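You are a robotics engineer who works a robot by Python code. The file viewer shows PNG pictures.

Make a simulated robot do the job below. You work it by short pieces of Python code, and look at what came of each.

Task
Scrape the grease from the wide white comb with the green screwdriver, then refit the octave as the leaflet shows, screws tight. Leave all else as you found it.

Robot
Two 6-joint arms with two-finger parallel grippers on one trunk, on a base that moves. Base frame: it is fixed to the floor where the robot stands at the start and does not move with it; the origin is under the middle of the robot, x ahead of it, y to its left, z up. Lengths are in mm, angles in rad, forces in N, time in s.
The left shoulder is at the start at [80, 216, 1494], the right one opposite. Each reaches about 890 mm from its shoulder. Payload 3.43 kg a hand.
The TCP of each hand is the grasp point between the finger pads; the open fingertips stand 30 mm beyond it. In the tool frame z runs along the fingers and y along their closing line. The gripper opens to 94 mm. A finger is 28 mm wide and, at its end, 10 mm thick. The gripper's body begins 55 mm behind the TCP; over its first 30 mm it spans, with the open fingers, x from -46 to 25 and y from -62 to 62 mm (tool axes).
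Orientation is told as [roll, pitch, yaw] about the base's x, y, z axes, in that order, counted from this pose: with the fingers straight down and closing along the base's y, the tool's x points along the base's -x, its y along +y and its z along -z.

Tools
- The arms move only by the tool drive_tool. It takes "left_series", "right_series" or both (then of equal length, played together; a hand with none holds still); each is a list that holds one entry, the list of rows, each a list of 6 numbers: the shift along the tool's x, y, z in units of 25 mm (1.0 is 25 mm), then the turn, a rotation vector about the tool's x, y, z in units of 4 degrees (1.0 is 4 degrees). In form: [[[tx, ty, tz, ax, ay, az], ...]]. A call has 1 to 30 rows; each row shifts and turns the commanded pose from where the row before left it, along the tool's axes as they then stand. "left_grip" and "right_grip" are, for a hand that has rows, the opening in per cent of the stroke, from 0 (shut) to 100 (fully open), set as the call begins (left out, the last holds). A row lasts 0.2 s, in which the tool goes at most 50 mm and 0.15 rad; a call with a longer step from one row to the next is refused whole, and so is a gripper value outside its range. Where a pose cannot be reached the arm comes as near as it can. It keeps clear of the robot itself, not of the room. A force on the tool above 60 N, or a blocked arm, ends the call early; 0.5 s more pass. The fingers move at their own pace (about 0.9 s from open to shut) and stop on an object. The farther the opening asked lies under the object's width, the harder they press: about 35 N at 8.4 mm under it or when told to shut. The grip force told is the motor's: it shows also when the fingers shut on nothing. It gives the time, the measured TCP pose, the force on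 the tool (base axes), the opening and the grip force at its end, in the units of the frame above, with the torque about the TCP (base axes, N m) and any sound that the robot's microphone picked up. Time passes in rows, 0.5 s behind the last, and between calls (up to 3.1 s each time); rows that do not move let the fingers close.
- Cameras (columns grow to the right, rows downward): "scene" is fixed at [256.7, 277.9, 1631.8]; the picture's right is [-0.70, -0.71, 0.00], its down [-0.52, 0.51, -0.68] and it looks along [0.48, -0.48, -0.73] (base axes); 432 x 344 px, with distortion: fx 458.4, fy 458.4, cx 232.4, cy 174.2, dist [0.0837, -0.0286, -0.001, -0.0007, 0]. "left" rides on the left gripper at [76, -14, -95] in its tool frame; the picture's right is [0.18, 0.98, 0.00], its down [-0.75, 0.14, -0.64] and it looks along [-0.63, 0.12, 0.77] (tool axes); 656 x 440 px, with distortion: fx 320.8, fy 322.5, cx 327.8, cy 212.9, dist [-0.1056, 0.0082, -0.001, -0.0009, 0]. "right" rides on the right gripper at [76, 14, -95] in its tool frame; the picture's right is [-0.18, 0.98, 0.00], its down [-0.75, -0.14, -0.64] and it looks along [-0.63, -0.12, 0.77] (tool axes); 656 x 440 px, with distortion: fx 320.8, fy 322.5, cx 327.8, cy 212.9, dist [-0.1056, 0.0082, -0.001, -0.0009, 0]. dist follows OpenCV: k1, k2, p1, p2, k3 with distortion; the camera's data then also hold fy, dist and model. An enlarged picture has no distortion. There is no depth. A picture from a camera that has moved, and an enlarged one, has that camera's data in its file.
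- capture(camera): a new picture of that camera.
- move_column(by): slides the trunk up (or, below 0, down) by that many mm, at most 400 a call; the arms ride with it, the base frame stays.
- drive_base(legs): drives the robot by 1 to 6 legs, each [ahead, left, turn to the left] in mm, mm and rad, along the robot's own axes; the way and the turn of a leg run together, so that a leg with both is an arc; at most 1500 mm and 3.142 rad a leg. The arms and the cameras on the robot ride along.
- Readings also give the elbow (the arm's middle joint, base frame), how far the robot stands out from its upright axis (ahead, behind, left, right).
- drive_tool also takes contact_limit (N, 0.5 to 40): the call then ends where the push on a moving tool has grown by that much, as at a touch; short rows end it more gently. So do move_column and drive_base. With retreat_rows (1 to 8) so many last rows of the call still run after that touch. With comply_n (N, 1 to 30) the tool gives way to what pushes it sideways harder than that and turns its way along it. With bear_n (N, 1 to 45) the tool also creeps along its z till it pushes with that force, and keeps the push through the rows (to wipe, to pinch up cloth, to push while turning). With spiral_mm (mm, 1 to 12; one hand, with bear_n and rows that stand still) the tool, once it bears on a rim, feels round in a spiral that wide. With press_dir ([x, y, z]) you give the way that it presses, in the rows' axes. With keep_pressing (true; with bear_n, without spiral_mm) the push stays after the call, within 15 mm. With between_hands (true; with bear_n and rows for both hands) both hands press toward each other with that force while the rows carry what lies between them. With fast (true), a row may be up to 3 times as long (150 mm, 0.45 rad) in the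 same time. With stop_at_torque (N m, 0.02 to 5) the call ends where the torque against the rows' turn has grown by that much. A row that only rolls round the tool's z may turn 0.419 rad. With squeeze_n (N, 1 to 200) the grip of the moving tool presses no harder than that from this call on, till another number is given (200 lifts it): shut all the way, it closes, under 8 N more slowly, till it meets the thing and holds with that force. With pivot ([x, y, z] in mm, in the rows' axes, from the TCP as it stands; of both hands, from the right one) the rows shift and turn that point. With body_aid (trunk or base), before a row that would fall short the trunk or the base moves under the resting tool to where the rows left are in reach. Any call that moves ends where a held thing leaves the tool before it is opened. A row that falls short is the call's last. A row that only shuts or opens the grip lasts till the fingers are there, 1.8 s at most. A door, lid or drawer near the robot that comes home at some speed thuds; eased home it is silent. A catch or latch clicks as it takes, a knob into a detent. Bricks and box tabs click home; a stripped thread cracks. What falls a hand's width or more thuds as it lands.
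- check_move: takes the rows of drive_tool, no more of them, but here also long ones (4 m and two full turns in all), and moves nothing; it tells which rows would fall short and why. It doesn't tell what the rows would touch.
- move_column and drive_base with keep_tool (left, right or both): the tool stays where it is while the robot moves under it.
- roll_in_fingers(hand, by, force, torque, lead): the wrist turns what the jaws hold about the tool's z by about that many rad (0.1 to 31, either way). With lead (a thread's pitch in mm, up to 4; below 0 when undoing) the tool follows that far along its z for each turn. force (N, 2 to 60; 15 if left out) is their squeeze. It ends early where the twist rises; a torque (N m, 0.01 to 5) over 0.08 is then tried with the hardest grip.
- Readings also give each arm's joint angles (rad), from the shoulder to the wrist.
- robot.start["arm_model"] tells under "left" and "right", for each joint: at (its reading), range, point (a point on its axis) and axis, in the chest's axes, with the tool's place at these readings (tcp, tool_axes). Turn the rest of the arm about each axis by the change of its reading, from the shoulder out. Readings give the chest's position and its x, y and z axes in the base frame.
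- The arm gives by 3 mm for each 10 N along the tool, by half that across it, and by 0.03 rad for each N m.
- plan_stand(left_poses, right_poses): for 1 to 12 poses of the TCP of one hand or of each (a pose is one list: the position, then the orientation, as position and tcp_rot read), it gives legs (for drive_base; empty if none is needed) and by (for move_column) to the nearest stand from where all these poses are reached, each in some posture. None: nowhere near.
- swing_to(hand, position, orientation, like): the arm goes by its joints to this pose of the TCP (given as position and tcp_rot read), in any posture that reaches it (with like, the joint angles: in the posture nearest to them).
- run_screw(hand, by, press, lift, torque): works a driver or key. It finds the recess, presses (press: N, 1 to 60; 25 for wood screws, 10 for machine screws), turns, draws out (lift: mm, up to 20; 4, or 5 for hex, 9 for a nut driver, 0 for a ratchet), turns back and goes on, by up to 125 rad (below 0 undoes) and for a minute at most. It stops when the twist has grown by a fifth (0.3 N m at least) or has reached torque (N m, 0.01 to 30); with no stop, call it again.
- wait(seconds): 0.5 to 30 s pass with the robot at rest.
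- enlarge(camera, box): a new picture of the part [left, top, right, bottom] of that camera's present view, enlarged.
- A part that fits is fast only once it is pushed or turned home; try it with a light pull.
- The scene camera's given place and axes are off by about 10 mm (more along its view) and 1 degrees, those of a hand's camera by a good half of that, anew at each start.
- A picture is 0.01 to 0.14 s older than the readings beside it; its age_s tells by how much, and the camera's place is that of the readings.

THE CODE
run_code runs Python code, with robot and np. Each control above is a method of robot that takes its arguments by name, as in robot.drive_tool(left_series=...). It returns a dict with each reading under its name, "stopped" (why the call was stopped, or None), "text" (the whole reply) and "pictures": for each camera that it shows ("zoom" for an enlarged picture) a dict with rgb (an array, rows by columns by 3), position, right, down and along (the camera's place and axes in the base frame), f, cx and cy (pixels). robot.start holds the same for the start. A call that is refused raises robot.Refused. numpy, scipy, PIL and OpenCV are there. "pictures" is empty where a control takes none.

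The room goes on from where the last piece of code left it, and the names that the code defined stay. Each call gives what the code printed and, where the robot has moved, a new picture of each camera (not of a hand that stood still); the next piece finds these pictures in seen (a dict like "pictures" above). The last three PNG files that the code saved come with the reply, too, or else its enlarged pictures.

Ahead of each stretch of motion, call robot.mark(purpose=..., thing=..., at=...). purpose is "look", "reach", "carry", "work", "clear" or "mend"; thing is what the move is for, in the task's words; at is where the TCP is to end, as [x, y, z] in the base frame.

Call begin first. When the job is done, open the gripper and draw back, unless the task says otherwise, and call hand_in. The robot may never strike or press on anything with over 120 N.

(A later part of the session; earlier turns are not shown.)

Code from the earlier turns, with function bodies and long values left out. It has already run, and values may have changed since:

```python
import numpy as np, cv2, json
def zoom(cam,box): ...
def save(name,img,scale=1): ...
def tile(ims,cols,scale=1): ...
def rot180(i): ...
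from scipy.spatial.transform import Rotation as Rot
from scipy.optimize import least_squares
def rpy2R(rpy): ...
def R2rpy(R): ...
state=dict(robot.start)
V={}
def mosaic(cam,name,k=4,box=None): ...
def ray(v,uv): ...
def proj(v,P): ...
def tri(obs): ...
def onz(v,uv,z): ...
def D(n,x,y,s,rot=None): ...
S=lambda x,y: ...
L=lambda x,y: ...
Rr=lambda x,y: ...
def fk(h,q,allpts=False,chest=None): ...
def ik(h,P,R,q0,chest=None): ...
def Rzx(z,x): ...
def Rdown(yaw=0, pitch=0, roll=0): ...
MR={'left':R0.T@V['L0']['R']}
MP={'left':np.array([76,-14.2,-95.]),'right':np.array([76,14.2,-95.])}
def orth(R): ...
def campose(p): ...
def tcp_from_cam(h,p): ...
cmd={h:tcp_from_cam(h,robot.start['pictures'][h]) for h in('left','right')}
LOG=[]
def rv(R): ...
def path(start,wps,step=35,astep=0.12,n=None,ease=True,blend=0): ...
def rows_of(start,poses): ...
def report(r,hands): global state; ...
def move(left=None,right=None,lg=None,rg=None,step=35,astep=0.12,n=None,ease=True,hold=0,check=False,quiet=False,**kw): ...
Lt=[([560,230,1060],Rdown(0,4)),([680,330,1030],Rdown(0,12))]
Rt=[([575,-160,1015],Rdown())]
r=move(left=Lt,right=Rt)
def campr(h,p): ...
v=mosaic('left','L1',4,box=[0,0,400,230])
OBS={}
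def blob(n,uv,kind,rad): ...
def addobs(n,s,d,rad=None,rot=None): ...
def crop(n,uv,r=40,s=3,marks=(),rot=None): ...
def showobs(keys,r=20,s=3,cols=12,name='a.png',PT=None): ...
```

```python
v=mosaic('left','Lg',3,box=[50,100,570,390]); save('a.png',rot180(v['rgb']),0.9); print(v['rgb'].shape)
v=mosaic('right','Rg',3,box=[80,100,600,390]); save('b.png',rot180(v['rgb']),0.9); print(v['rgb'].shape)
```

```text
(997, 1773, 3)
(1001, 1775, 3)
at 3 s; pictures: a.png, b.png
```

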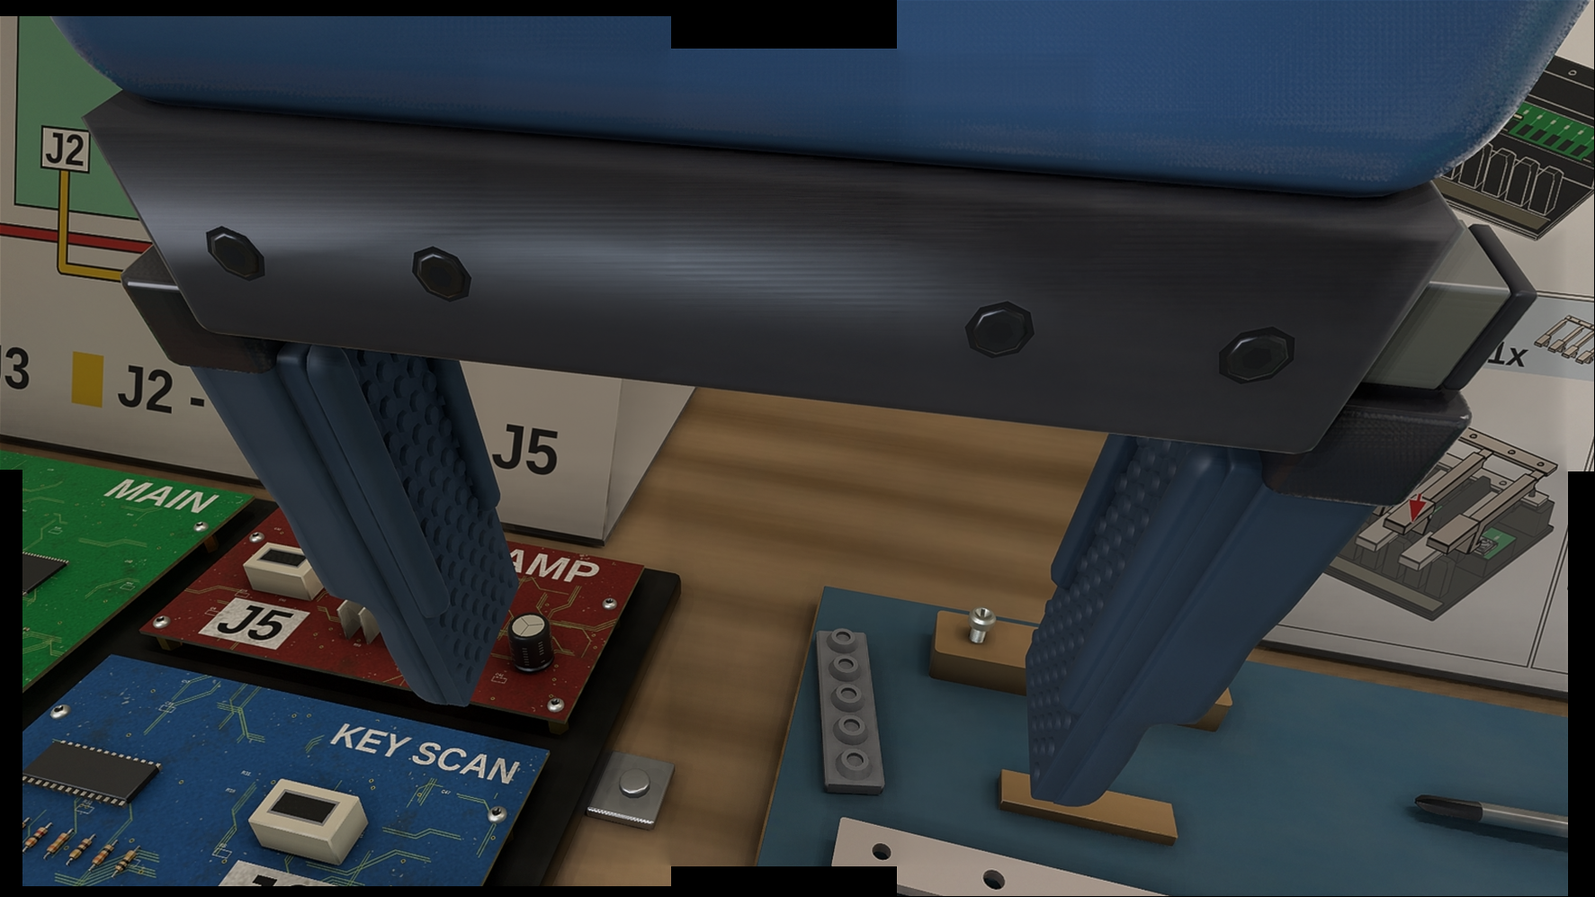

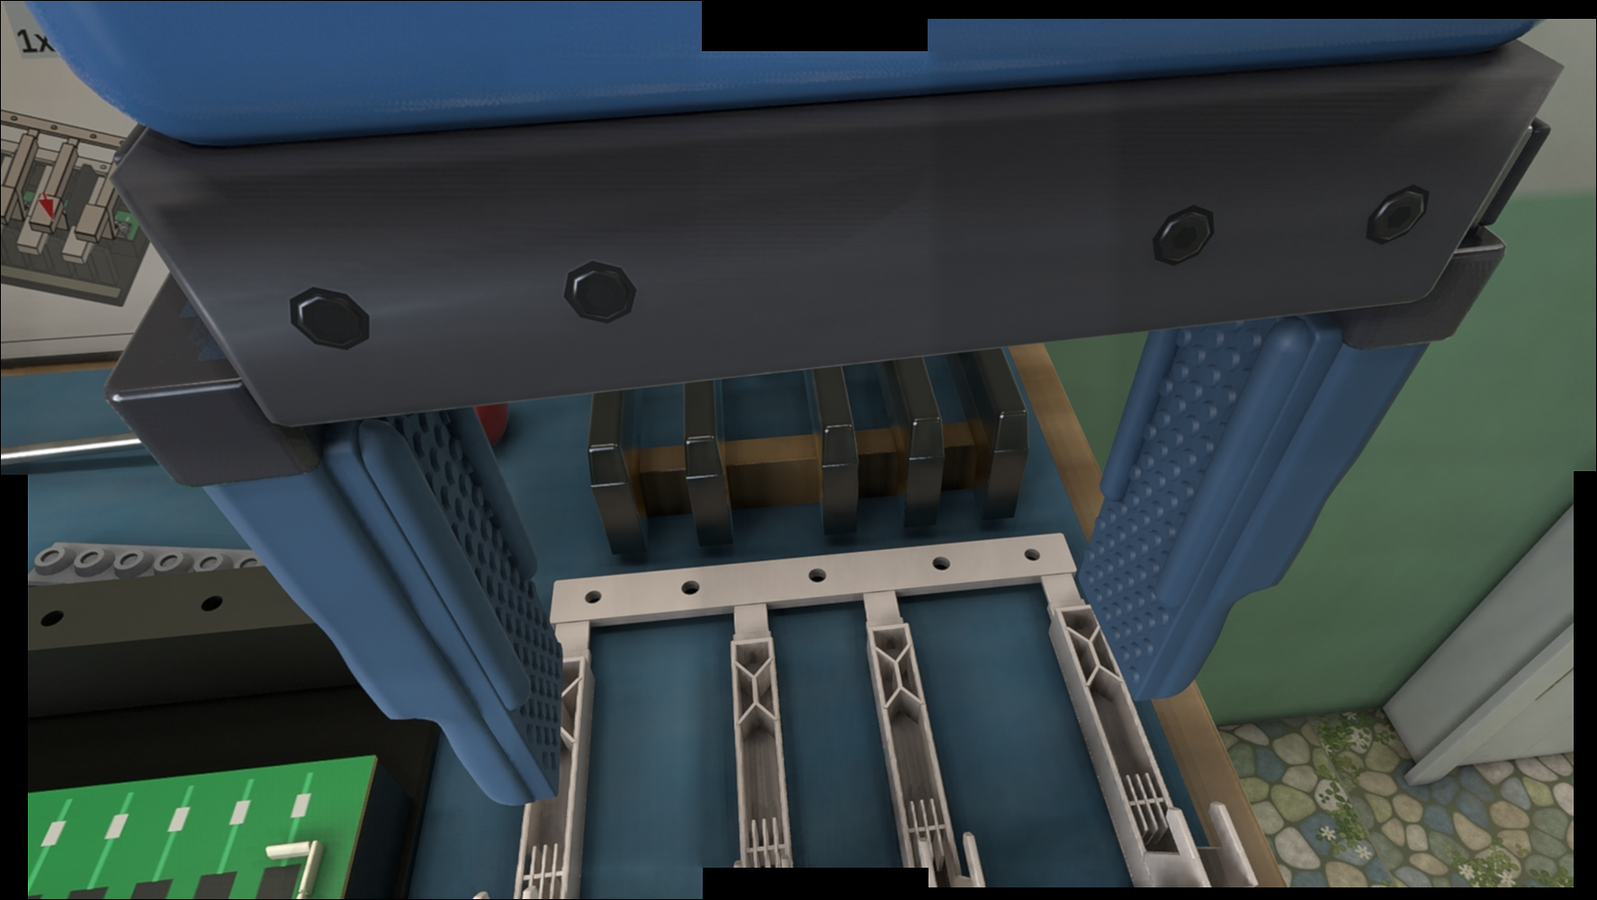

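```python
GO={'left':dict(A=(235,253.5),B=(442,274),C=(999.5,330),D=(1257,355.5),E=(205,328),F=(1312,453),G=(468,704),H=(1031,798),I=(519,580),J=(1026,670)),
    'right':dict(A=(330,318),B=(600,292),C=(1184,235),D=(1398,214.5),E=(279,427),F=(1422,299),G=(557,796),H=(1137,698),I=(562,655),J=(1079,578))}
GOBS={h:{k:np.array(D(n,*xy,.9)[1]) for k,xy in GO[h].items()} for h,n in(('left','Lg'),('right','Rg'))}
def meanpose(Ps,Rs,w=None):
    return np.average(Ps,axis=0,weights=w),Rot.from_matrix(np.array(Rs)).mean(w).as_matrix()
def prep(n):
    v=V[n]
    if 'pos0' in v: return
    v['pos0'],v['R0']=v['position'].copy(),orth(v['R'])
    if v['cam']!='scene':
        p2,r2=tcp_from_cam(v['cam'],v); v['hand0']=meanpose([p2,v['tp']],[r2,v['tR']]); v['hand']=v['hand0']
for n in V: prep(n)
E=lambda r:Rot.from_rotvec(r).as_matrix()
CAL=dict(scene=np.zeros(6),left=np.zeros(6),right=np.zeros(6),g=np.array([25,44,26,-62,25,50,-55,14,30,-14,30.]))
def mount(h,c=None):
    c=CAL[h] if c is None else c
    return MP[h]+c[:3],MR[h]@E(c[3:]/1000)
def setcam(n,cal=None,dv=None):
    v=V[n]; cal=cal or CAL
    if v['cam']=='scene':
        c=cal['scene']; v['position']=v['pos0']+c[:3]; v['R']=v['R0']@E(c[3:]/1000)
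    else:
        if dv is not None: v['hand']=(v['hand0'][0]+dv[:3],E(dv[3:]/1000)@v['hand0'][1])
        mp,mr=mount(v['cam'],cal[v['cam']]); P,R=v['hand']; v['position']=P+R@mp; v['R']=R@mr
AUTO=lambda k:(k[0]=='d' and k[1:].isdigit()) or k[:2] in('fh','wh','nh','bh')
SIG={}
PT={}
EXTRA=[]
def BA(verbose=True):
    from collections import Counter
    cnt=Counter((k) for n,k in OBS); 
    names=[k for k in cnt if len({(n if V[n]['cam']!='scene' else 's') for n,kk in OBS if kk==k})>=2]
    obs=[(n,k) for n,k in OBS if k in names]
    hv=sorted({n for n,k in obs if V[n]['cam']!='scene'}); sv=sorted({n for n,k in obs if V[n]['cam']=='scene'})
    for n in hv+sv: prep(n); setcam(n)
    P0=np.array([tri([(n,OBS[n,kk]) for n,kk in obs if kk==k])[0] for k in names])
    x0=np.r_[CAL['scene'],CAL['left'],CAL['right'],CAL['g'],np.zeros(6*len(hv)),P0.ravel()]
    byv={n:([names.index(k) for nn,k in obs if nn==n],np.array([OBS[n,k] for nn,k in obs if nn==n]),np.array([SIG.get((n,k),0.7 if AUTO(k) else 3.) for nn,k in obs if nn==n])) for n in hv+sv}
    def unpack(x):
        cal=dict(scene=x[:6],left=x[6:12],right=x[12:18],g=x[18:29]); dv=x[29:29+6*len(hv)].reshape(-1,6); P=x[29+6*len(hv):].reshape(-1,3)
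        for n in sv: setcam(n,cal)
        for n,d in zip(hv,dv): setcam(n,cal,d)
        return cal,dv,P
    def f(x):
        cal,dv,P=unpack(x); res=[]
        for n,(ii,uv,sg) in byv.items(): res.append(((proj(V[n],P[ii])-uv)/sg[:,None]).ravel())
        res+= [cal['scene']/[10,10,10,17,17,17],cal['left']/[5,5,5,9,9,9],cal['right']/[5,5,5,9,9,9],(dv/[.55,.55,.55,1.4,1.4,1.4]).ravel()]
        g=cal['g']; G=dict(A=(g[0],g[1],g[3]),B=(g[0],g[2],g[3]),C=(g[0],-g[2],g[3]),D=(g[0],-g[1],g[3]),E=(g[4],g[5],g[6]),F=(g[4],-g[5],g[6]),G=(g[7],47,g[8]),H=(g[7],-47,g[8]),I=(g[9],47,g[10]),J=(g[9],-47,g[10]))
        for h,n in(('left','Lg'),('right','Rg')):
            mp,mr=mount(h,cal[h]); vv=dict(V[n],position=mp,R=mr)
            for k in G: res.append((proj(vv,np.array(G[k]))-GOBS[h][k])/(1. if k in'ABCD' else 3. if k in 'EF' else 5.))
        res.append([(g[0]-g[4])/1.,(g[7]+g[9])/1.,(g[7]-13)/1.5,(g[8]-29.5)/1.,(g[10]-29.5)/1.5,(g[0]-25)/8])
        d={k:P[i] for i,k in enumerate(names)}
        for grp in ([k for k in names if k[0]=='d' and k[1:].isdigit()],[k for k in names if k in('fh2','fh3','fh4')],[k for k in names if k in('nh1','nh2','nh3','nh4','nh5')],[k for k in names if k in('wh1','wh2','wh3','wh4','wh5')]):
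            z=np.array([d[k][2] for k in grp]); res.append((z-z.mean())/0.15)
        for e in EXTRA: res.append(np.atleast_1d(e(d,cal)))
        return np.concatenate([np.ravel(r) for r in res])
    s=least_squares(f,x0,loss='soft_l1',f_scale=2,max_nfev=30,x_scale='jac')
    cal,dv,P=unpack(s.x); CAL.update({k:v.copy() for k,v in cal.items()}); PT.update({k:P[i].copy() for i,k in enumerate(names)})
    for n in V: prep(n); setcam(n)
    if verbose:
        sd=np.sqrt(np.diag(np.linalg.pinv(s.jac.T@s.jac)))
        print('cost',s.cost,len(s.fun))
        for i,k in enumerate(('scene','left','right')): print(k,CAL[k],'sd',sd[6*i:6*i+6])
        print('g',CAL['g'])
        for n,d in zip(hv,dv): print(n,d)
        for n,(ii,uv,sg) in byv.items():
            e=np.linalg.norm(proj(V[n],P[ii])-uv,axis=-1); print(n,'med err',np.median(e).round(2),[(names[i],round(float(x),1)) for i,x,s_ in zip(ii,e,sg) if x>2.5*s_])
        return {k:sd[29+6*len(hv)+3*i:29+6*len(hv)+3*i+3] for i,k in enumerate(names)}
sd=BA()
for k in sorted(PT): print(k,PT[k],sd[k])
```

```text
cost 313.70863976883675 370
scene [ 3.59 -1.12  4.59  8.75 -0.29  0.17] sd [3.53 2.94 3.17 4.34 3.59 2.72]
left [ 1.68  2.37 -2.91  2.51  3.9  10.52] sd [0.91 0.36 1.37 4.7  2.36 1.28]
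right [ 0.81 -0.49  0.53  4.99  0.84 -4.69] sd [0.89 0.4  1.37 4.52 2.   1.34]
g [ 24.48  37.85  20.75 -60.93  23.98  45.19 -52.48  13.63  31.07 -12.56  32.01]
L0 [-3.69  2.39  1.28  0.53 -0.41 -2.04]
L1 [-1.76  2.22 -1.46  5.56  0.69  0.45]
R0 [-1.57  0.1  -0.38  0.3  -0.35  0.83]
R1 [-0.71  1.99 -1.63  2.39 -0.    1.75]
L0 med err 0.85 [('fh2', 1.9), ('fh3', 2.0), ('nh5', 3.0), ('nh4', 2.3), ('k1FL', 15.6)]
L1 med err 2.3 [('nh2', 2.3), ('slatRR', 7.8), ('slatRL', 11.3)]
R0 med err 0.63 [('k1FL', 14.0)]
R1 med err 1.29 [('d7', 1.9), ('wh1', 5.4), ('wh2', 4.6), ('wh3', 2.7)]
S0 med err 2.44 [('nh3', 2.9), ('nh2', 5.1), ('sc1', 42.9), ('k1FL', 16.6)]
S1 med err 1.07 [('wh1', 1.9), ('nh3', 3.2), ('slatFR', 19.6), ('slatRR', 19.1), ('slatRL', 47.1)]
d1 [612.31 117.01 914.03] [1.22 1.08 1.71]
d10 [604.8   -9.07 914.  ] [1.14 0.84 1.71]
d11 [604.04 -22.53 914.  ] [1.14 0.82 1.7 ]
d12 [603.07 -36.26 914.11] [1.13 0.8  1.7 ]
d2 [611.42 102.33 914.02] [1.21 1.05 1.71]
d3 [610.54  88.01 914.02] [1.2  1.02 1.71]
d4 [609.74  73.67 913.94] [1.18 0.99 1.71]
d5 [608.86  59.04 913.96] [1.17 0.96 1.71]
d6 [608.07  45.35 913.96] [1.16 0.93 1.71]
d7 [607.51  31.77 914.1 ] [1.17 0.92 1.71]
d8 [606.42  18.14 914.02] [1.15 0.89 1.71]
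d9 [605.61   4.54 914.  ] [1.15 0.87 1.71]
fh2 [669.79  77.36 919.66] [1.28 1.01 1.81]
fh3 [667.23  36.9  919.65] [1.25 0.94 1.81]
fh4 [664.73  -3.44 919.58] [1.24 0.87 1.81]
k1FL [507.72 -74.96 891.58] [1.56 0.91 1.91]
k1FR [505.34 -99.97 894.72] [1.14 0.78 1.72]
k4FL [ 500.42 -219.03  895.06] [1.12 0.75 1.9 ]
k4FR [ 498.45 -240.64  895.6 ] [1.13 0.78 1.92]
ls1 [719.32  74.34 891.69] [1.64 1.18 2.14]
ls2 [716.42  61.41 891.57] [1.61 1.13 2.13]
ls3 [713.68  48.88 891.32] [1.61 1.1  2.13]
ls4 [710.94  36.25 890.58] [1.66 1.18 2.21]
ls5 [707.51  23.32 890.74] [1.66 1.15 2.21]
matFR [ 452.75 -250.02  882.57] [1.46 0.8  2.73]
nh2 [719.94 270.37 898.04] [1.56 1.49 2.01]
nh3 [716.63 230.55 897.99] [1.52 1.37 2.01]
nh4 [713.35 190.64 897.9 ] [1.48 1.29 2.  ]
nh5 [710.93 160.7  897.72] [1.46 1.24 2.  ]
pFL [576.49 132.89 916.04] [1.95 1.21 3.24]
pFR [567.24 -48.58 913.51] [1.12 0.83 1.71]
pRL [623.57 130.83 914.75] [2.18 1.23 3.12]
pRR [613.17 -51.66 914.22] [1.21 0.85 1.78]
pinL [669.02 107.43 940.53] [2.33 1.22 2.83]
pinR [662.29 -33.93 936.45] [1.49 1.05 1.9 ]
redtip [778.07 139.42 888.86] [1.66 1.27 2.18]
sc1 [774.01 279.28 944.31] [31.26  6.6  26.5 ]
slatFR [736.71 221.85 907.11] [6.15 3.88 8.05]
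slatRL [721.77 275.09 941.32] [18.99  6.06 22.72]
slatRR [746.34 221.05 908.45] [5.76 3.35 7.08]
wh1 [669.36 -97.44 893.71] [1.4  0.86 2.02]
wh2 [ 667.43 -127.32  893.8 ] [1.39 0.88 2.02]
wh3 [ 664.87 -167.22  893.87] [1.39 0.92 2.02]
wh4 [ 662.38 -207.09  893.96] [1.4  0.97 2.03]
wh5 [ 660.56 -236.66  893.94] [1.41 1.07 2.03]
at 3 s; pictures: none, as the robot has not moved
```

```python
for n in ('L0','L1','R1','S1','S0'):
    ts=V[n]['tiles']; print(n,len(ts),{tuple(t['position']) for t in ts},{tuple(t['along']) for t in ts})
    print('  ',[(t['f'],t['cx'],t['cy']) for t in ts[:4]])
print({k:v for k,v in seen['left'].items() if k!='rgb'})
# compare raw undistorted with the mosaic
def undist(p,v):
    H,W=v['rgb'].shape[:2]
    K=np.array([[p['f'],0,p['cx']],[0,p['fy'],p['cy']],[0,0,1]]); K2=np.array([[v['f'],0,v['cx']],[0,v['f'],v['cy']],[0,0,1]])
    m1,m2=cv2.initUndistortRectifyMap(K,np.array(p['dist']),None,K2,(W,H),cv2.CV_32FC1); return cv2.remap(p['rgb'],m1,m2,cv2.INTER_CUBIC)
for n,c in (('L1','left'),('R1','right'),('S1','scene')):
    v=V[n]; u=undist(seen[c],v); a=cv2.GaussianBlur(cv2.cvtColor(v['rgb'],cv2.COLOR_RGB2GRAY),(0,0),2.5); b=cv2.cvtColor(u,cv2.COLOR_RGB2GRAY)
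    for (nn,k),uv in OBS.items():
        if nn==n and k in('d1','d4','d8','d12','fh2','wh1','wh5','nh1','nh3','nh5','sc1'):
            x,y=map(int,uv); 
            if min(x,y)<50: continue
            T=a[y-35:y+35,x-35:x+35]; S_=b[y-47:y+47,x-47:x+47]
            rr=cv2.matchTemplate(S_,T,cv2.TM_CCOEFF_NORMED); j=np.unravel_index(rr.argmax(),rr.shape); print(n,k,uv,'shift',j[1]-12,j[0]-12,rr.max().round(2))
```

```text
L0 20 {(np.float64(444.2), np.float64(94.8), np.float64(1143.7))} {(np.float64(0.6306), np.float64(0.1181), np.float64(-0.7671))}
   [(895.1, 1130.9, 734.8), (1088.8, 782.5, 795.0), (1180.0, 326.4, 824.0), (1081.8, -127.8, 793.1)]
L1 9 {(np.float64(586.3), np.float64(315.5), np.float64(1105.9))} {(np.float64(0.7789), np.float64(0.1183), np.float64(-0.6159))}
   [(895.1, 1130.9, 734.8), (1082.6, 798.8, 793.0), (1177.9, 365.8, 823.4), (953.8, 1157.2, 554.8)]
R1 12 {(np.float64(499.4), np.float64(-148.4), np.float64(1109.4))} {(np.float64(0.6317), np.float64(-0.1191), np.float64(-0.766))}
   [(1125.4, 654.1, 806.5), (1166.6, 232.3, 819.7), (1067.9, -168.0, 789.0), (873.3, -466.4, 726.9)]
S1 24 {(np.float64(256.7), np.float64(277.9), np.float64(1631.8))} {(np.float64(0.4847), np.float64(-0.4787), np.float64(-0.7321))}
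   [(2788.1, 1391.7, 145.2), (2771.5, 1068.7, 145.4), (2763.3, 740.2, 145.5), (2756.0, 416.2, 145.5)]
S0 36 {(np.float64(256.7), np.float64(277.9), np.float64(1631.8))} {(np.float64(0.4847), np.float64(-0.4787), np.float64(-0.7321))}
   [(2339.8, 1161.5, 871.8), (2338.4, 820.9, 876.0), (2322.2, 473.8, 874.0), (2315.2, 127.4, 872.6)]
{'position': array([ 586.3,  315.5, 1105.9]), 'right': array([-0.18,  0.98, -0.04]), 'down': array([0.6 , 0.14, 0.79]), 'along': array([ 0.78,  0.12, -0.62]), 'f': 320.8, 'cx': 327.8, 'cy': 212.9, 'fy': 322.5, 'dist': array([-0.11,  0.01, -0.  , -0.  ,  0.  ]), 'model': 'radial', 'age_s': 0.043}
L1 nh1 [1402.41  606.69] shift -2 -2 0.99
L1 nh3 [1001.33  507.32] shift -2 -2 0.99
L1 nh5 [551.43 395.82] shift -2 -2 0.99
L1 sc1 [1253.17  959.5 ] shift -2 -2 0.95
R1 d4 [2312.06  606.73] shift 12 12 -0.02
R1 d8 [1921.03  650.94] shift -1 -2 0.97
R1 d12 [1554.59  692.27] shift -2 -1 0.99
R1 fh2 [2166.83  947.02] shift -2 -2 0.96
R1 wh1 [1121.45 1001.42] shift -2 -2 0.98
R1 wh5 [ 471. 1064.] shift -2 -2 0.99
S1 d1 [899.81 974.14] shift -2 -3 0.98
S1 d4 [1024.39  881.75] shift -2 -3 0.99
S1 d8 [1175.59  770.11] shift -3 -3 0.99
S1 d12 [1315.26  667.27] shift -3 -2 0.98
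S1 fh2 [883.02 748.78] shift -2 -2 0.99
S1 wh1 [1308.65  470.21] shift -2 -2 0.97
S1 wh5 [1608.9   262.37] shift -2 -2 0.98
S1 nh5 [581.77 875.51] shift -2 -2 0.99
S1 nh3 [ 358.29 1019.89] shift -3 -2 0.99
at 3 s; pictures: none, as the robot has not moved
```

```python
for k in [k for k in OBS if k[1] in('k1FL','k1FR','k4FL','k4FR')]: del OBS[k]
for i in range(2): sd=BA()
for k in ('sc1','slatFR','slatRR','slatRL','nh2','nh3','nh4','nh5','fh2','fh3','fh4','d1','d12','wh1','wh5'): print(k,PT[k],[(n,(proj(V[n],PT[k])-OBS[n,k]).round(1)) for n,kk in OBS if kk==k])
```

```text
cost 15.663815168747844 346
scene [ 3.83  2.05 -4.45 22.87  1.75 -0.24] sd [2.69 2.08 2.24 3.4  2.79 2.15]
left [ 2.22  2.1  -5.22 -1.38  1.98  8.68] sd [0.78 0.31 1.12 3.81 1.81 1.04]
right [ 1.56  0.11 -1.26 -6.58 -0.61 -5.03] sd [0.77 0.35 1.12 3.75 1.62 0.99]
g [ 23.29  38.99  21.38 -62.36  22.55  46.66 -53.53  13.07  29.48 -13.01  29.64]
L0 [ 0.05 -0.47  0.06  0.39 -0.25 -0.48]
L1 [-0.18  0.25 -0.4   0.45  0.29 -0.18]
R0 [ 0.13 -0.27 -0.09 -0.15 -0.29 -0.45]
R1 [-0.02  0.48  0.45  0.66  0.13  0.02]
L0 med err 0.12 []
L1 med err 0.16 []
R0 med err 0.18 []
R1 med err 0.11 []
S0 med err 0.14 []
S1 med err 0.15 []
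cost 15.663815168449718 346
scene [ 3.83  2.05 -4.45 22.87  1.75 -0.24] sd [2.69 2.08 2.24 3.4  2.79 2.15]
left [ 2.22  2.1  -5.22 -1.38  1.98  8.68] sd [0.78 0.31 1.12 3.81 1.81 1.04]
right [ 1.56  0.11 -1.26 -6.58 -0.61 -5.03] sd [0.77 0.35 1.12 3.75 1.62 0.99]
g [ 23.29  38.99  21.38 -62.36  22.55  46.66 -53.53  13.07  29.48 -13.01  29.64]
L0 [ 0.05 -0.47  0.06  0.39 -0.25 -0.48]
L1 [-0.18  0.25 -0.4   0.45  0.29 -0.18]
R0 [ 0.13 -0.27 -0.09 -0.15 -0.29 -0.45]
R1 [-0.02  0.48  0.45  0.66  0.13  0.02]
L0 med err 0.12 []
L1 med err 0.16 []
R0 med err 0.18 []
R1 med err 0.11 []
S0 med err 0.14 []
S1 med err 0.15 []
sc1 [817.6  266.92 911.82] [('L1', array([-1.3, -1.3])), ('S0', array([-2.7, -0.3]))]
slatFR [752.28 210.44 892.79] [('S1', array([-1.4, -1.3])), ('L1', array([-0.1, -1.2]))]
slatRR [762.38 210.09 895.02] [('S1', array([-0.2, -0.2])), ('L1', array([-0. , -0.2]))]
slatRL [766.55 259.7  893.46] [('S1', array([-0.5, -0.3])), ('L1', array([-0.1, -0.4]))]
nh2 [722.36 266.33 901.11] [('L1', array([0.1, 0. ])), ('L0', array([-0.1,  0.1])), ('S0', array([0.1, 0. ]))]
nh3 [719.03 226.29 901.1 ] [('S1', array([-0.1, -0. ])), ('L1', array([ 0., -0.])), ('L0', array([-0.1,  0.1])), ('S0', array([0.2, 0.1]))]
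nh4 [715.71 186.29 901.1 ] [('S1', array([ 0.2, -0. ])), ('L1', array([0. , 0.1])), ('L0', array([0.1, 0.1])), ('S0', array([0.1, 0.1]))]
nh5 [713.21 156.3  901.1 ] [('S1', array([ 0.1, -0. ])), ('L1', array([ 0. , -0.1])), ('L0', array([0.1, 0.1])), ('S0', array([ 0.1, -0.1]))]
fh2 [671.35  74.38 924.98] [('S1', array([-0.1,  0.1])), ('R1', array([-0., -0.])), ('L0', array([-0.1, -0. ]))]
fh3 [668.99  34.33 924.97] [('S1', array([0. , 0.1])), ('R1', array([-0.1,  0. ])), ('L0', array([ 0., -0.])), ('R0', array([0.1, 0.1]))]
fh4 [666.66  -5.72 924.97] [('S1', array([-0., -0.])), ('R1', array([ 0., -0.])), ('R0', array([-0.,  0.]))]
d1 [614.18 113.55 918.89] [('S1', array([-0.1, -0.1])), ('L0', array([-0. , -0.1]))]
d12 [605.43 -38.17 918.91] [('S1', array([-0.1,  0.1])), ('R1', array([0., 0.])), ('L0', array([-0.1,  0.1])), ('R0', array([-0.1, -0.2]))]
wh1 [ 673.42 -100.15  896.84] [('S1', array([ 0.1, -0.1])), ('R1', array([ 0. , -0.1])), ('L0', array([0.1, 0.1]))]
wh5 [ 665.25 -240.24  896.84] [('S1', array([-0.1, -0. ])), ('R1', array([-0. , -0.1])), ('S0', array([0.1, 0. ]))]
at 3 s; pictures: none, as the robot has not moved
```

```python
EXTRA.append(lambda d,cal:[(np.linalg.norm(d['wh1']-d['wh5'])-140)/0.1,(np.linalg.norm(d['nh2']-d['nh5'])-110)/0.1,(np.linalg.norm(d['fh2']-d['fh4'])-80)/0.1])
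sd=BA()
for k in sorted(PT): print(k,PT[k],sd[k])
def yawof(a,b): d=PT[a]-PT[b]; return np.degrees(np.arctan2(-d[0],d[1]))
print(yawof('fh2','fh4'),yawof('d1','d12'),yawof('wh1','wh5'),yawof('nh2','nh5'))
def Rz(a): return Rot.from_euler('z',a,degrees=True).as_matrix()
def ortho(n,O,yaw,z,xr,yr,s=8,grid=10,gain=1.0,A=None):
    # picture: up = local +x, left = local +y ; local frame at O with yaw, plane at height z
    v=V[n]; xs=xr[1]-(np.arange(int((xr[1]-xr[0])*s))+.0)/s; ys=yr[1]-(np.arange(int((yr[1]-yr[0])*s))+.0)/s
    X,Y=np.meshgrid(xs,ys,indexing='ij')
    if A is None:
        P=np.stack([X,Y,0*X],-1)@Rz(yaw).T+np.array([O[0],O[1],z])
    else: P=np.stack([X,Y,0*X+z],-1)@A.T+np.array(O)
    uv=proj(v,P.reshape(-1,3)).reshape(X.shape+(2,)).astype(np.float32)
    im=cv2.remap(v['rgb'],uv[...,0],uv[...,1],cv2.INTER_CUBIC)
    if gain!=1: im=(255*(im/255.)**(1/gain)).astype(np.uint8)
    ov=im.copy()
    if grid:
        for g in np.arange(np.ceil(xr[0]/grid)*grid,xr[1]+1e-6,grid):
            r=int(round((xr[1]-g)*s)); cv2.line(ov,(0,r),(im.shape[1],r),(255,255,0),1)
        for g in np.arange(np.ceil(yr[0]/grid)*grid,yr[1]+1e-6,grid):
            c=int(round((yr[1]-g)*s)); cv2.line(ov,(c,0),(c,im.shape[0]),(255,255,0),1)
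        im=cv2.addWeighted(ov,0.3,im,0.7,0)
        for g in np.arange(np.ceil(xr[0]/grid)*grid,xr[1]+1e-6,grid): cv2.putText(im,'%g'%g,(1,int(round((xr[1]-g)*s))-2),0,0.4,(255,255,0),1)
        for g in np.arange(np.ceil(yr[0]/grid)*grid,yr[1]+1e-6,grid): cv2.putText(im,'%g'%g,(int(round((yr[1]-g)*s))+2,11),0,0.4,(255,255,0),1)
    return im
FY=yawof('d1','d12'); FO=PT['fh3'].copy()
save('a.png',ortho('S1',FO,FY,PT['d1'][2],(-110,-40),(-100,100),s=7.5))
save('b.png',ortho('R1',PT['wh3'],FY,PT['wh3'][2],(-180,20),(-100,100),s=7))
save('c.png',ortho('S0',PT['wh3'],FY,PT['wh3'][2],(-180,20),(-100,100),s=7))
```

```text
cost 16.844144887234457 349
scene [ 3.95  1.95 -5.73 23.59  1.71 -0.13] sd [2.69 1.59 2.04 3.22 2.61 2.14]
left [ 2.38  1.98 -5.35 -1.98  1.81  8.55] sd [0.78 0.3  1.13 3.81 1.81 1.03]
right [ 1.72  0.22 -1.35 -7.39 -0.16 -5.06] sd [0.76 0.34 1.13 3.73 1.53 0.99]
g [ 22.86  39.39  21.6  -62.14  22.09  47.15 -53.21  13.09  29.43 -13.02  29.56]
L0 [ 0.09 -0.35 -0.01  0.52 -0.39 -0.35]
L1 [-0.29 -0.17 -0.42  0.14  0.37 -0.28]
R0 [ 0.2  -0.11 -0.01 -0.11 -0.27 -0.36]
R1 [-0.01  0.73  0.46  0.73  0.13  0.02]
L0 med err 0.17 []
L1 med err 0.12 []
R0 med err 0.13 []
R1 med err 0.11 []
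S0 med err 0.16 []
S1 med err 0.15 []
d1 [613.92 113.52 919.48] [0.92 0.42 1.16]
d10 [606.76 -11.09 919.46] [0.88 0.4  1.16]
d11 [606.02 -24.44 919.46] [0.88 0.4  1.16]
d12 [605.21 -37.93 919.49] [0.87 0.39 1.15]
d2 [613.09  99.03 919.48] [0.92 0.41 1.16]
d3 [612.27  84.9  919.47] [0.91 0.41 1.16]
d4 [611.51  70.74 919.46] [0.9  0.41 1.16]
d5 [610.67  56.29 919.47] [0.9  0.41 1.16]
d6 [609.92  42.78 919.46] [0.89 0.41 1.16]
d7 [609.13  29.4  919.46] [0.89 0.42 1.16]
d8 [608.36  15.9  919.47] [0.89 0.41 1.16]
d9 [607.55   2.4  919.47] [0.89 0.41 1.16]
fh2 [670.94  74.4  925.64] [0.91 0.42 1.2 ]
fh3 [668.61  34.45 925.62] [0.9  0.42 1.2 ]
fh4 [666.33  -5.49 925.59] [0.9  0.42 1.2 ]
Traceback (most recent call last):
  File "code17", line 4, in <module>
    for k in sorted(PT): print(k,PT[k],sd[k])
                                       ~~^^^
KeyError: 'k1FL'
at 3 s; pictures: none, as the robot has not moved
```

```python
for k in ('k1FL','k1FR','k4FL','k4FR'): PT.pop(k,None)
for k in sorted(PT):
    if k[0]!='d': print(k,PT[k])
def yawof(a,b): d=PT[a]-PT[b]; return np.degrees(np.arctan2(-d[0],d[1]))
print(yawof('fh2','fh4'),yawof('d1','d12'),yawof('wh1','wh5'),yawof('nh2','nh5'))
def Rz(a): return Rot.from_euler('z',a,degrees=True).as_matrix()
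def ortho(n,O,yaw,z,xr,yr,s=8,grid=10,gain=1.0,A=None):
    # picture: up = local +x, left = local +y ; local frame at O with yaw, plane at height z
    v=V[n]; xs=xr[1]-(np.arange(int((xr[1]-xr[0])*s))+.0)/s; ys=yr[1]-(np.arange(int((yr[1]-yr[0])*s))+.0)/s
    X,Y=np.meshgrid(xs,ys,indexing='ij')
    if A is None:
        P=np.stack([X,Y,0*X],-1)@Rz(yaw).T+np.array([O[0],O[1],z])
    else: P=np.stack([X,Y,0*X+z],-1)@A.T+np.array(O)
    uv=proj(v,P.reshape(-1,3)).reshape(X.shape+(2,)).astype(np.float32)
    im=cv2.remap(v['rgb'],uv[...,0],uv[...,1],cv2.INTER_CUBIC)
    if gain!=1: im=(255*(im/255.)**(1/gain)).astype(np.uint8)
    ov=im.copy()
    if grid:
        for g in np.arange(np.ceil(xr[0]/grid)*grid,xr[1]+1e-6,grid):
            r=int(round((xr[1]-g)*s)); cv2.line(ov,(0,r),(im.shape[1],r),(255,255,0),1)
        for g in np.arange(np.ceil(yr[0]/grid)*grid,yr[1]+1e-6,grid):
            c=int(round((yr[1]-g)*s)); cv2.line(ov,(c,0),(c,im.shape[0]),(255,255,0),1)
        im=cv2.addWeighted(ov,0.3,im,0.7,0)
        for g in np.arange(np.ceil(xr[0]/grid)*grid,xr[1]+1e-6,grid): cv2.putText(im,'%g'%g,(1,int(round((xr[1]-g)*s))-2),0,0.4,(255,255,0),1)
        for g in np.arange(np.ceil(yr[0]/grid)*grid,yr[1]+1e-6,grid): cv2.putText(im,'%g'%g,(int(round((yr[1]-g)*s))+2,11),0,0.4,(255,255,0),1)
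    return im
FY=yawof('d1','d12'); FO=PT['fh3'].copy()
save('a.png',ortho('S1',FO,FY,PT['d1'][2],(-110,-40),(-100,100),s=7.5))
save('b.png',ortho('R1',PT['wh3'],FY,PT['wh3'][2],(-180,20),(-100,100),s=7))
save('c.png',ortho('S0',PT['wh3'],FY,PT['wh3'][2],(-180,20),(-100,100),s=7))
```

```text
fh2 [670.94  74.4  925.64]
fh3 [668.61  34.45 925.62]
fh4 [666.33  -5.49 925.59]
ls1 [720.3   71.23 898.23]
ls2 [717.51  58.47 898.09]
ls3 [714.86  46.1  897.79]
ls4 [712.16  33.37 897.48]
ls5 [708.81  20.58 897.6 ]
matFR [ 456.28 -250.44  886.65]
nh2 [721.69 265.88 902.  ]
nh3 [718.39 225.99 901.98]
nh4 [715.1  186.1  901.98]
nh5 [712.59 156.22 901.99]
pFL [578.88 129.16 920.62]
pFR [569.63 -50.11 918.51]
pRL [625.4  127.15 919.61]
pRR [615.34 -53.19 919.58]
pinL [670.69 104.13 944.78]
pinR [663.84 -35.52 942.33]
redtip [778.71 135.81 895.76]
sc1 [816.69 266.48 912.68]
slatFR [751.55 210.18 893.73]
slatRL [765.71 259.31 894.47]
slatRR [761.62 209.82 895.95]
wh1 [673.06 -99.77 897.55]
wh2 [ 671.29 -129.74  897.56]
wh3 [ 668.96 -169.67  897.55]
wh4 [ 666.68 -209.6   897.57]
wh5 [ 664.91 -239.54  897.57]
-3.303567989629404 -3.2908754211940776 -3.3366364822431187 -4.746074749646766
at 3 s; pictures: a.png, b.png, c.png
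```

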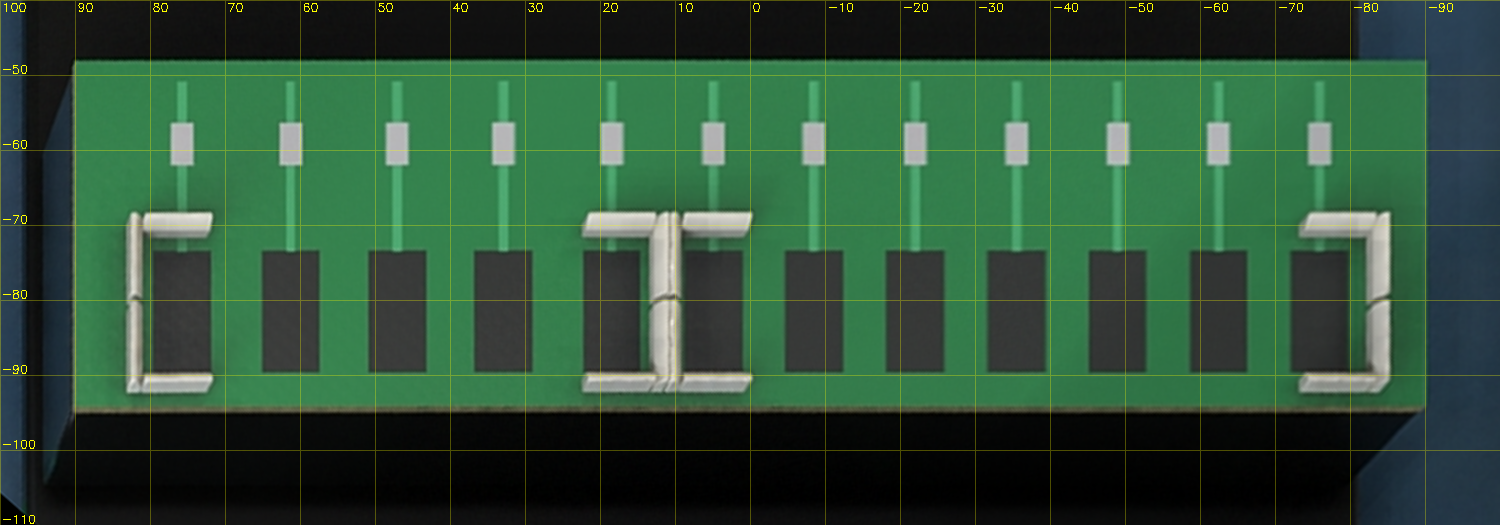

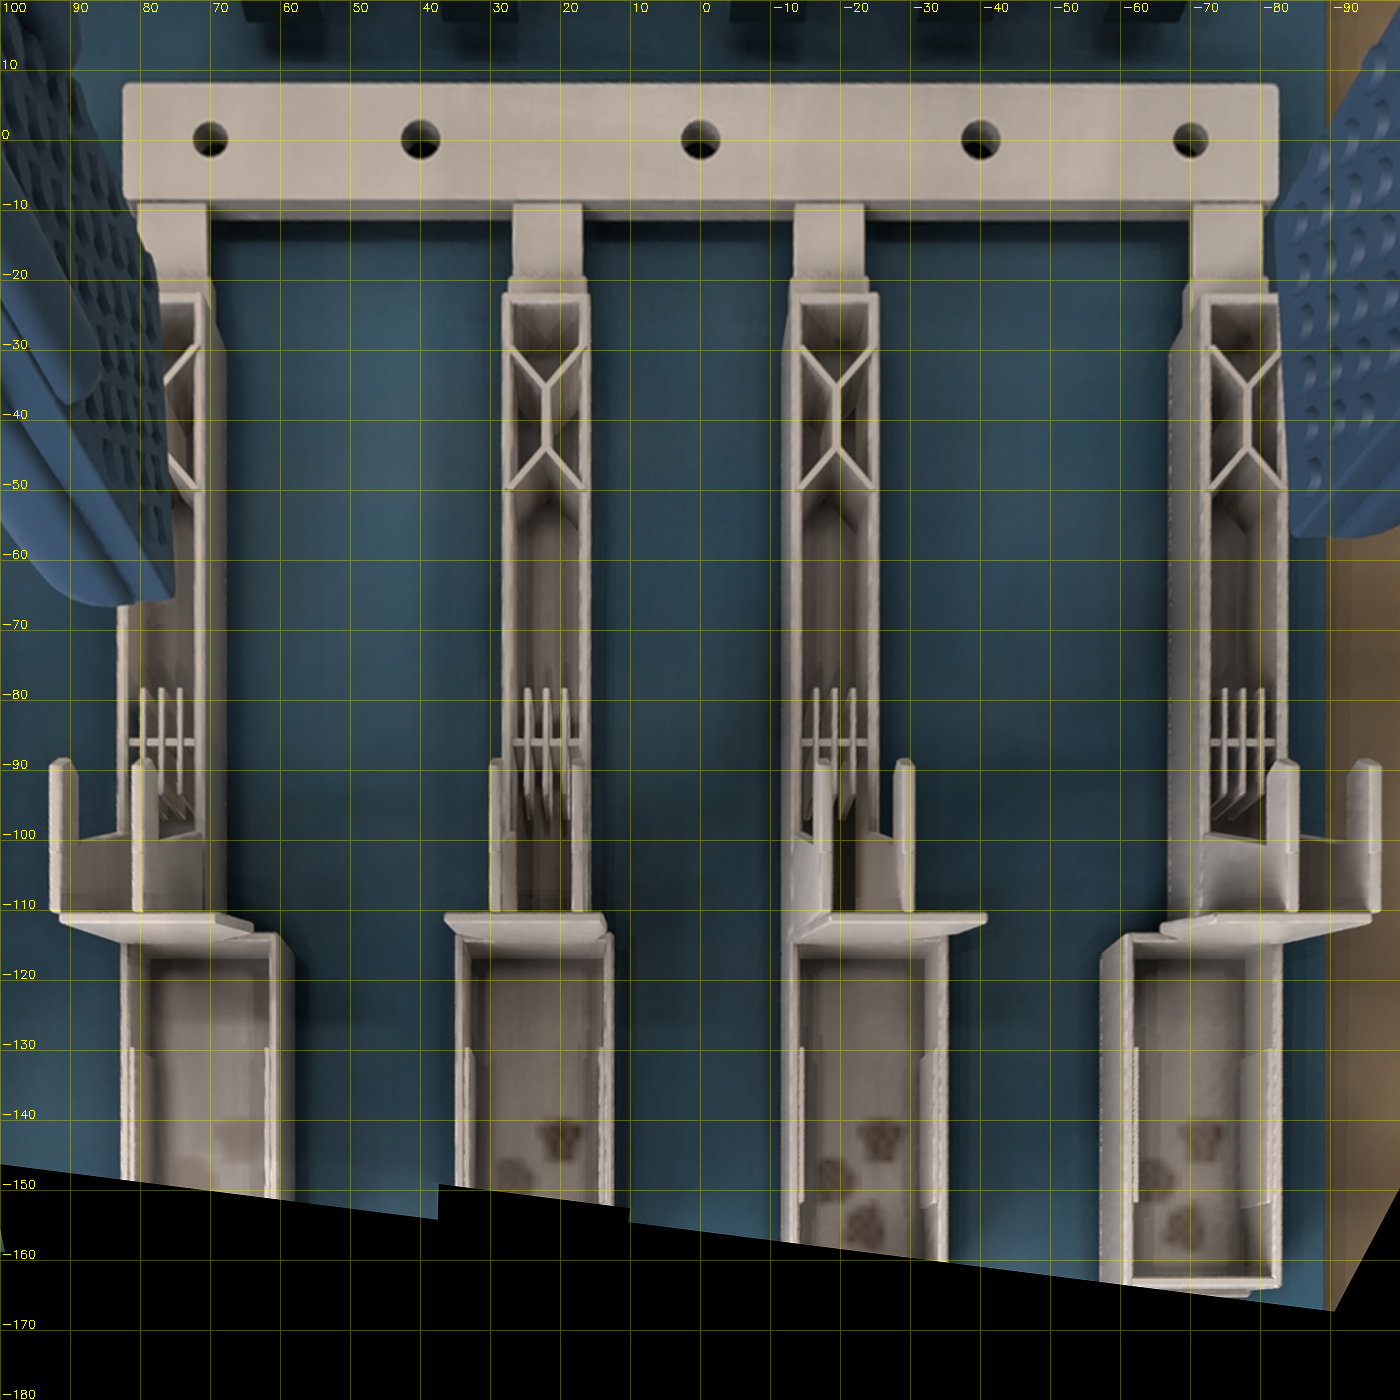

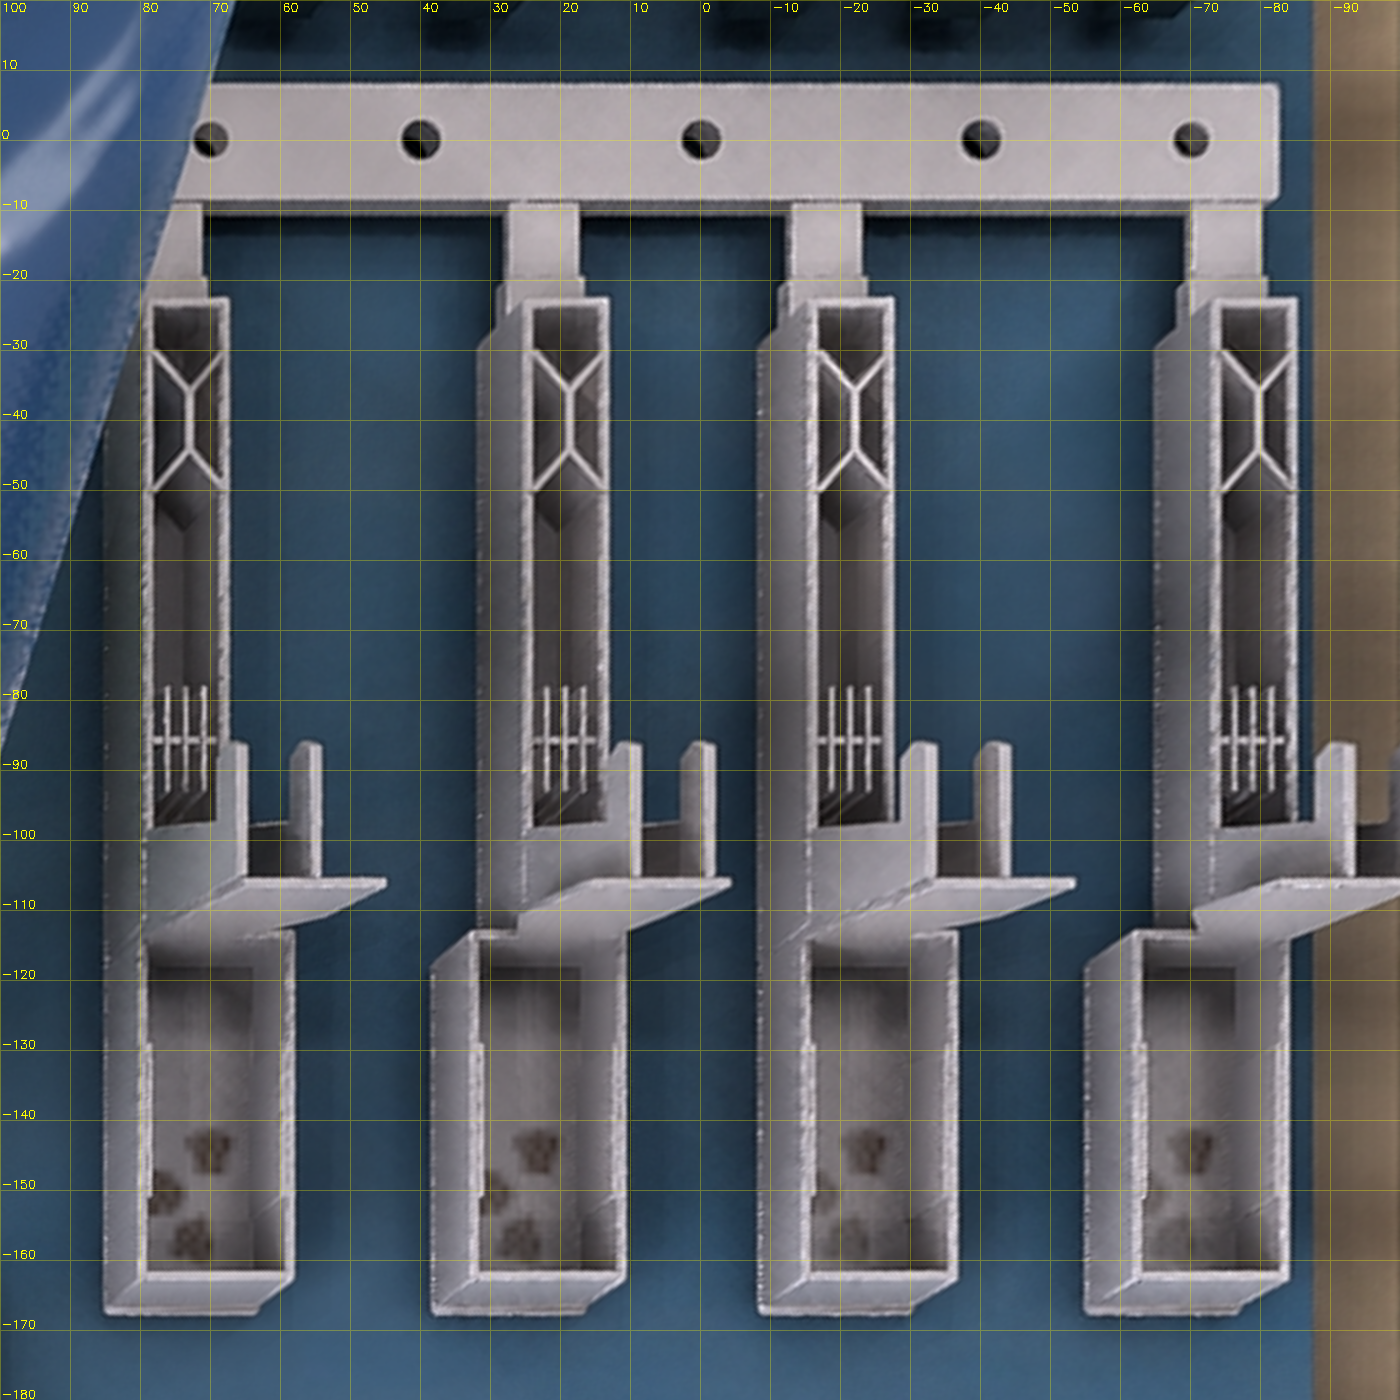

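```python
def triO(O,yaw,obs):
    o=[(n,proj(V[n],Rz(yaw)@np.array([x,y,0])+np.array([O[0],O[1],z]))) for n,z,x,y in obs]
    P,e=tri(o); L_=Rz(-yaw)@(P-np.array([O[0],O[1],0])); return L_,e
WO=PT['wh3'].copy(); zz=WO[2]
for name,a,b in [('G rim RL',(-113.3,35),(-112.8,33)),('C rim FR',(-164,-83),(-163,-84.3)),('C rim FL',(-164,-60.3),(-163,-61.5)),('G prong tip',(-88.5,29.2),(-86,9.5)),('G plate TL',(-110.4,36.5),(-105.6,16.5)),('G plate TR',(-110.4,14),(-105.6,-4.3)),
   ('G s1',(-143,20),(-144.3,23.3)),('E s1',(-143,-25.6),(-144.3,-23.8)),('C s1',(-143,-71.5),(-144.3,-70.8)),('B s1',(-143,65.7),(-144.3,70.2)),('E s2',(-148.5,-19),(-150.3,-16.3)),('E s3',(-155.3,-23.5),(-157,-20.7)),('G tail RL',(-21.7,28.3),(-22.4,24.9)),('G tail RR',(-21.7,15.8),(-22.4,13.1)),('E tail RL',(-21.7,-13),(-22.4,-15.7)),('E tail RR',(-21.7,-25.5),(-22.4,-27.5)),('G ribs',(-86,22),(-85.7,19.3)),('G floor RR',(-117,15.5),(-118,17.2))]:
    print(name,*triO(WO,FY,[('R1',zz,*a),('S0',zz,*b)]))
for n in ('L0',):
    save('a.png',ortho(n,[500,230],FY,902,(-45,45),(-110,110),s=7))
save('b.png',ortho('S1',[780,40],FY,902,(-45,45),(-110,110),s=7))
save('c.png',np.vstack([ortho('S1',FO,FY,925.6,(-20,20),(-100,100),s=7,gain=1.6),ortho('L0',FO,FY,925.6,(-20,20),(-100,100),s=7,gain=1.6),ortho('R0',FO,FY,925.6,(-20,20),(-100,100),s=7,gain=1.6)]))
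```

```text
G rim RL [-114.17   34.68  900.67] [0.01, 0.01]
C rim FR [-164.26  -81.55  901.19] [0.21, 0.21]
C rim FL [-164.18  -59.23  900.86] [0.08, 0.08]
G prong tip [-100.49   26.9   928.04] [0.05, 0.05]
G plate TL [-119.02   33.24  927.38] [0.0, 0.0]
G plate TR [-119.37   13.85  928.32] [0.07, 0.07]
G s1 [-142.17   20.21  892.  ] [0.08, 0.08]
E s1 [-142.49  -26.44  893.2 ] [0.1, 0.1]
C s1 [-142.66  -73.15  893.83] [0.24, 0.24]
B s1 [-142.05   67.23  891.53] [0.14, 0.14]
E s2 [-147.88  -19.94  891.48] [0.07, 0.07]
E s3 [-154.74  -24.5   891.43] [0.08, 0.08]
G tail RL [-25.5   27.91 903.  ] [0.02, 0.02]
G tail RR [-25.02  15.74 902.24] [0.02, 0.02]
E tail RL [-25.55 -12.33 903.08] [0.03, 0.03]
E tail RR [-24.96 -24.66 902.14] [0.03, 0.03]
G ribs [-87.83  21.81 902.06] [0.02, 0.02]
G floor RR [-116.41   15.47  894.41] [0.22, 0.22]
at 3 s; pictures: a.png, b.png, c.png
```

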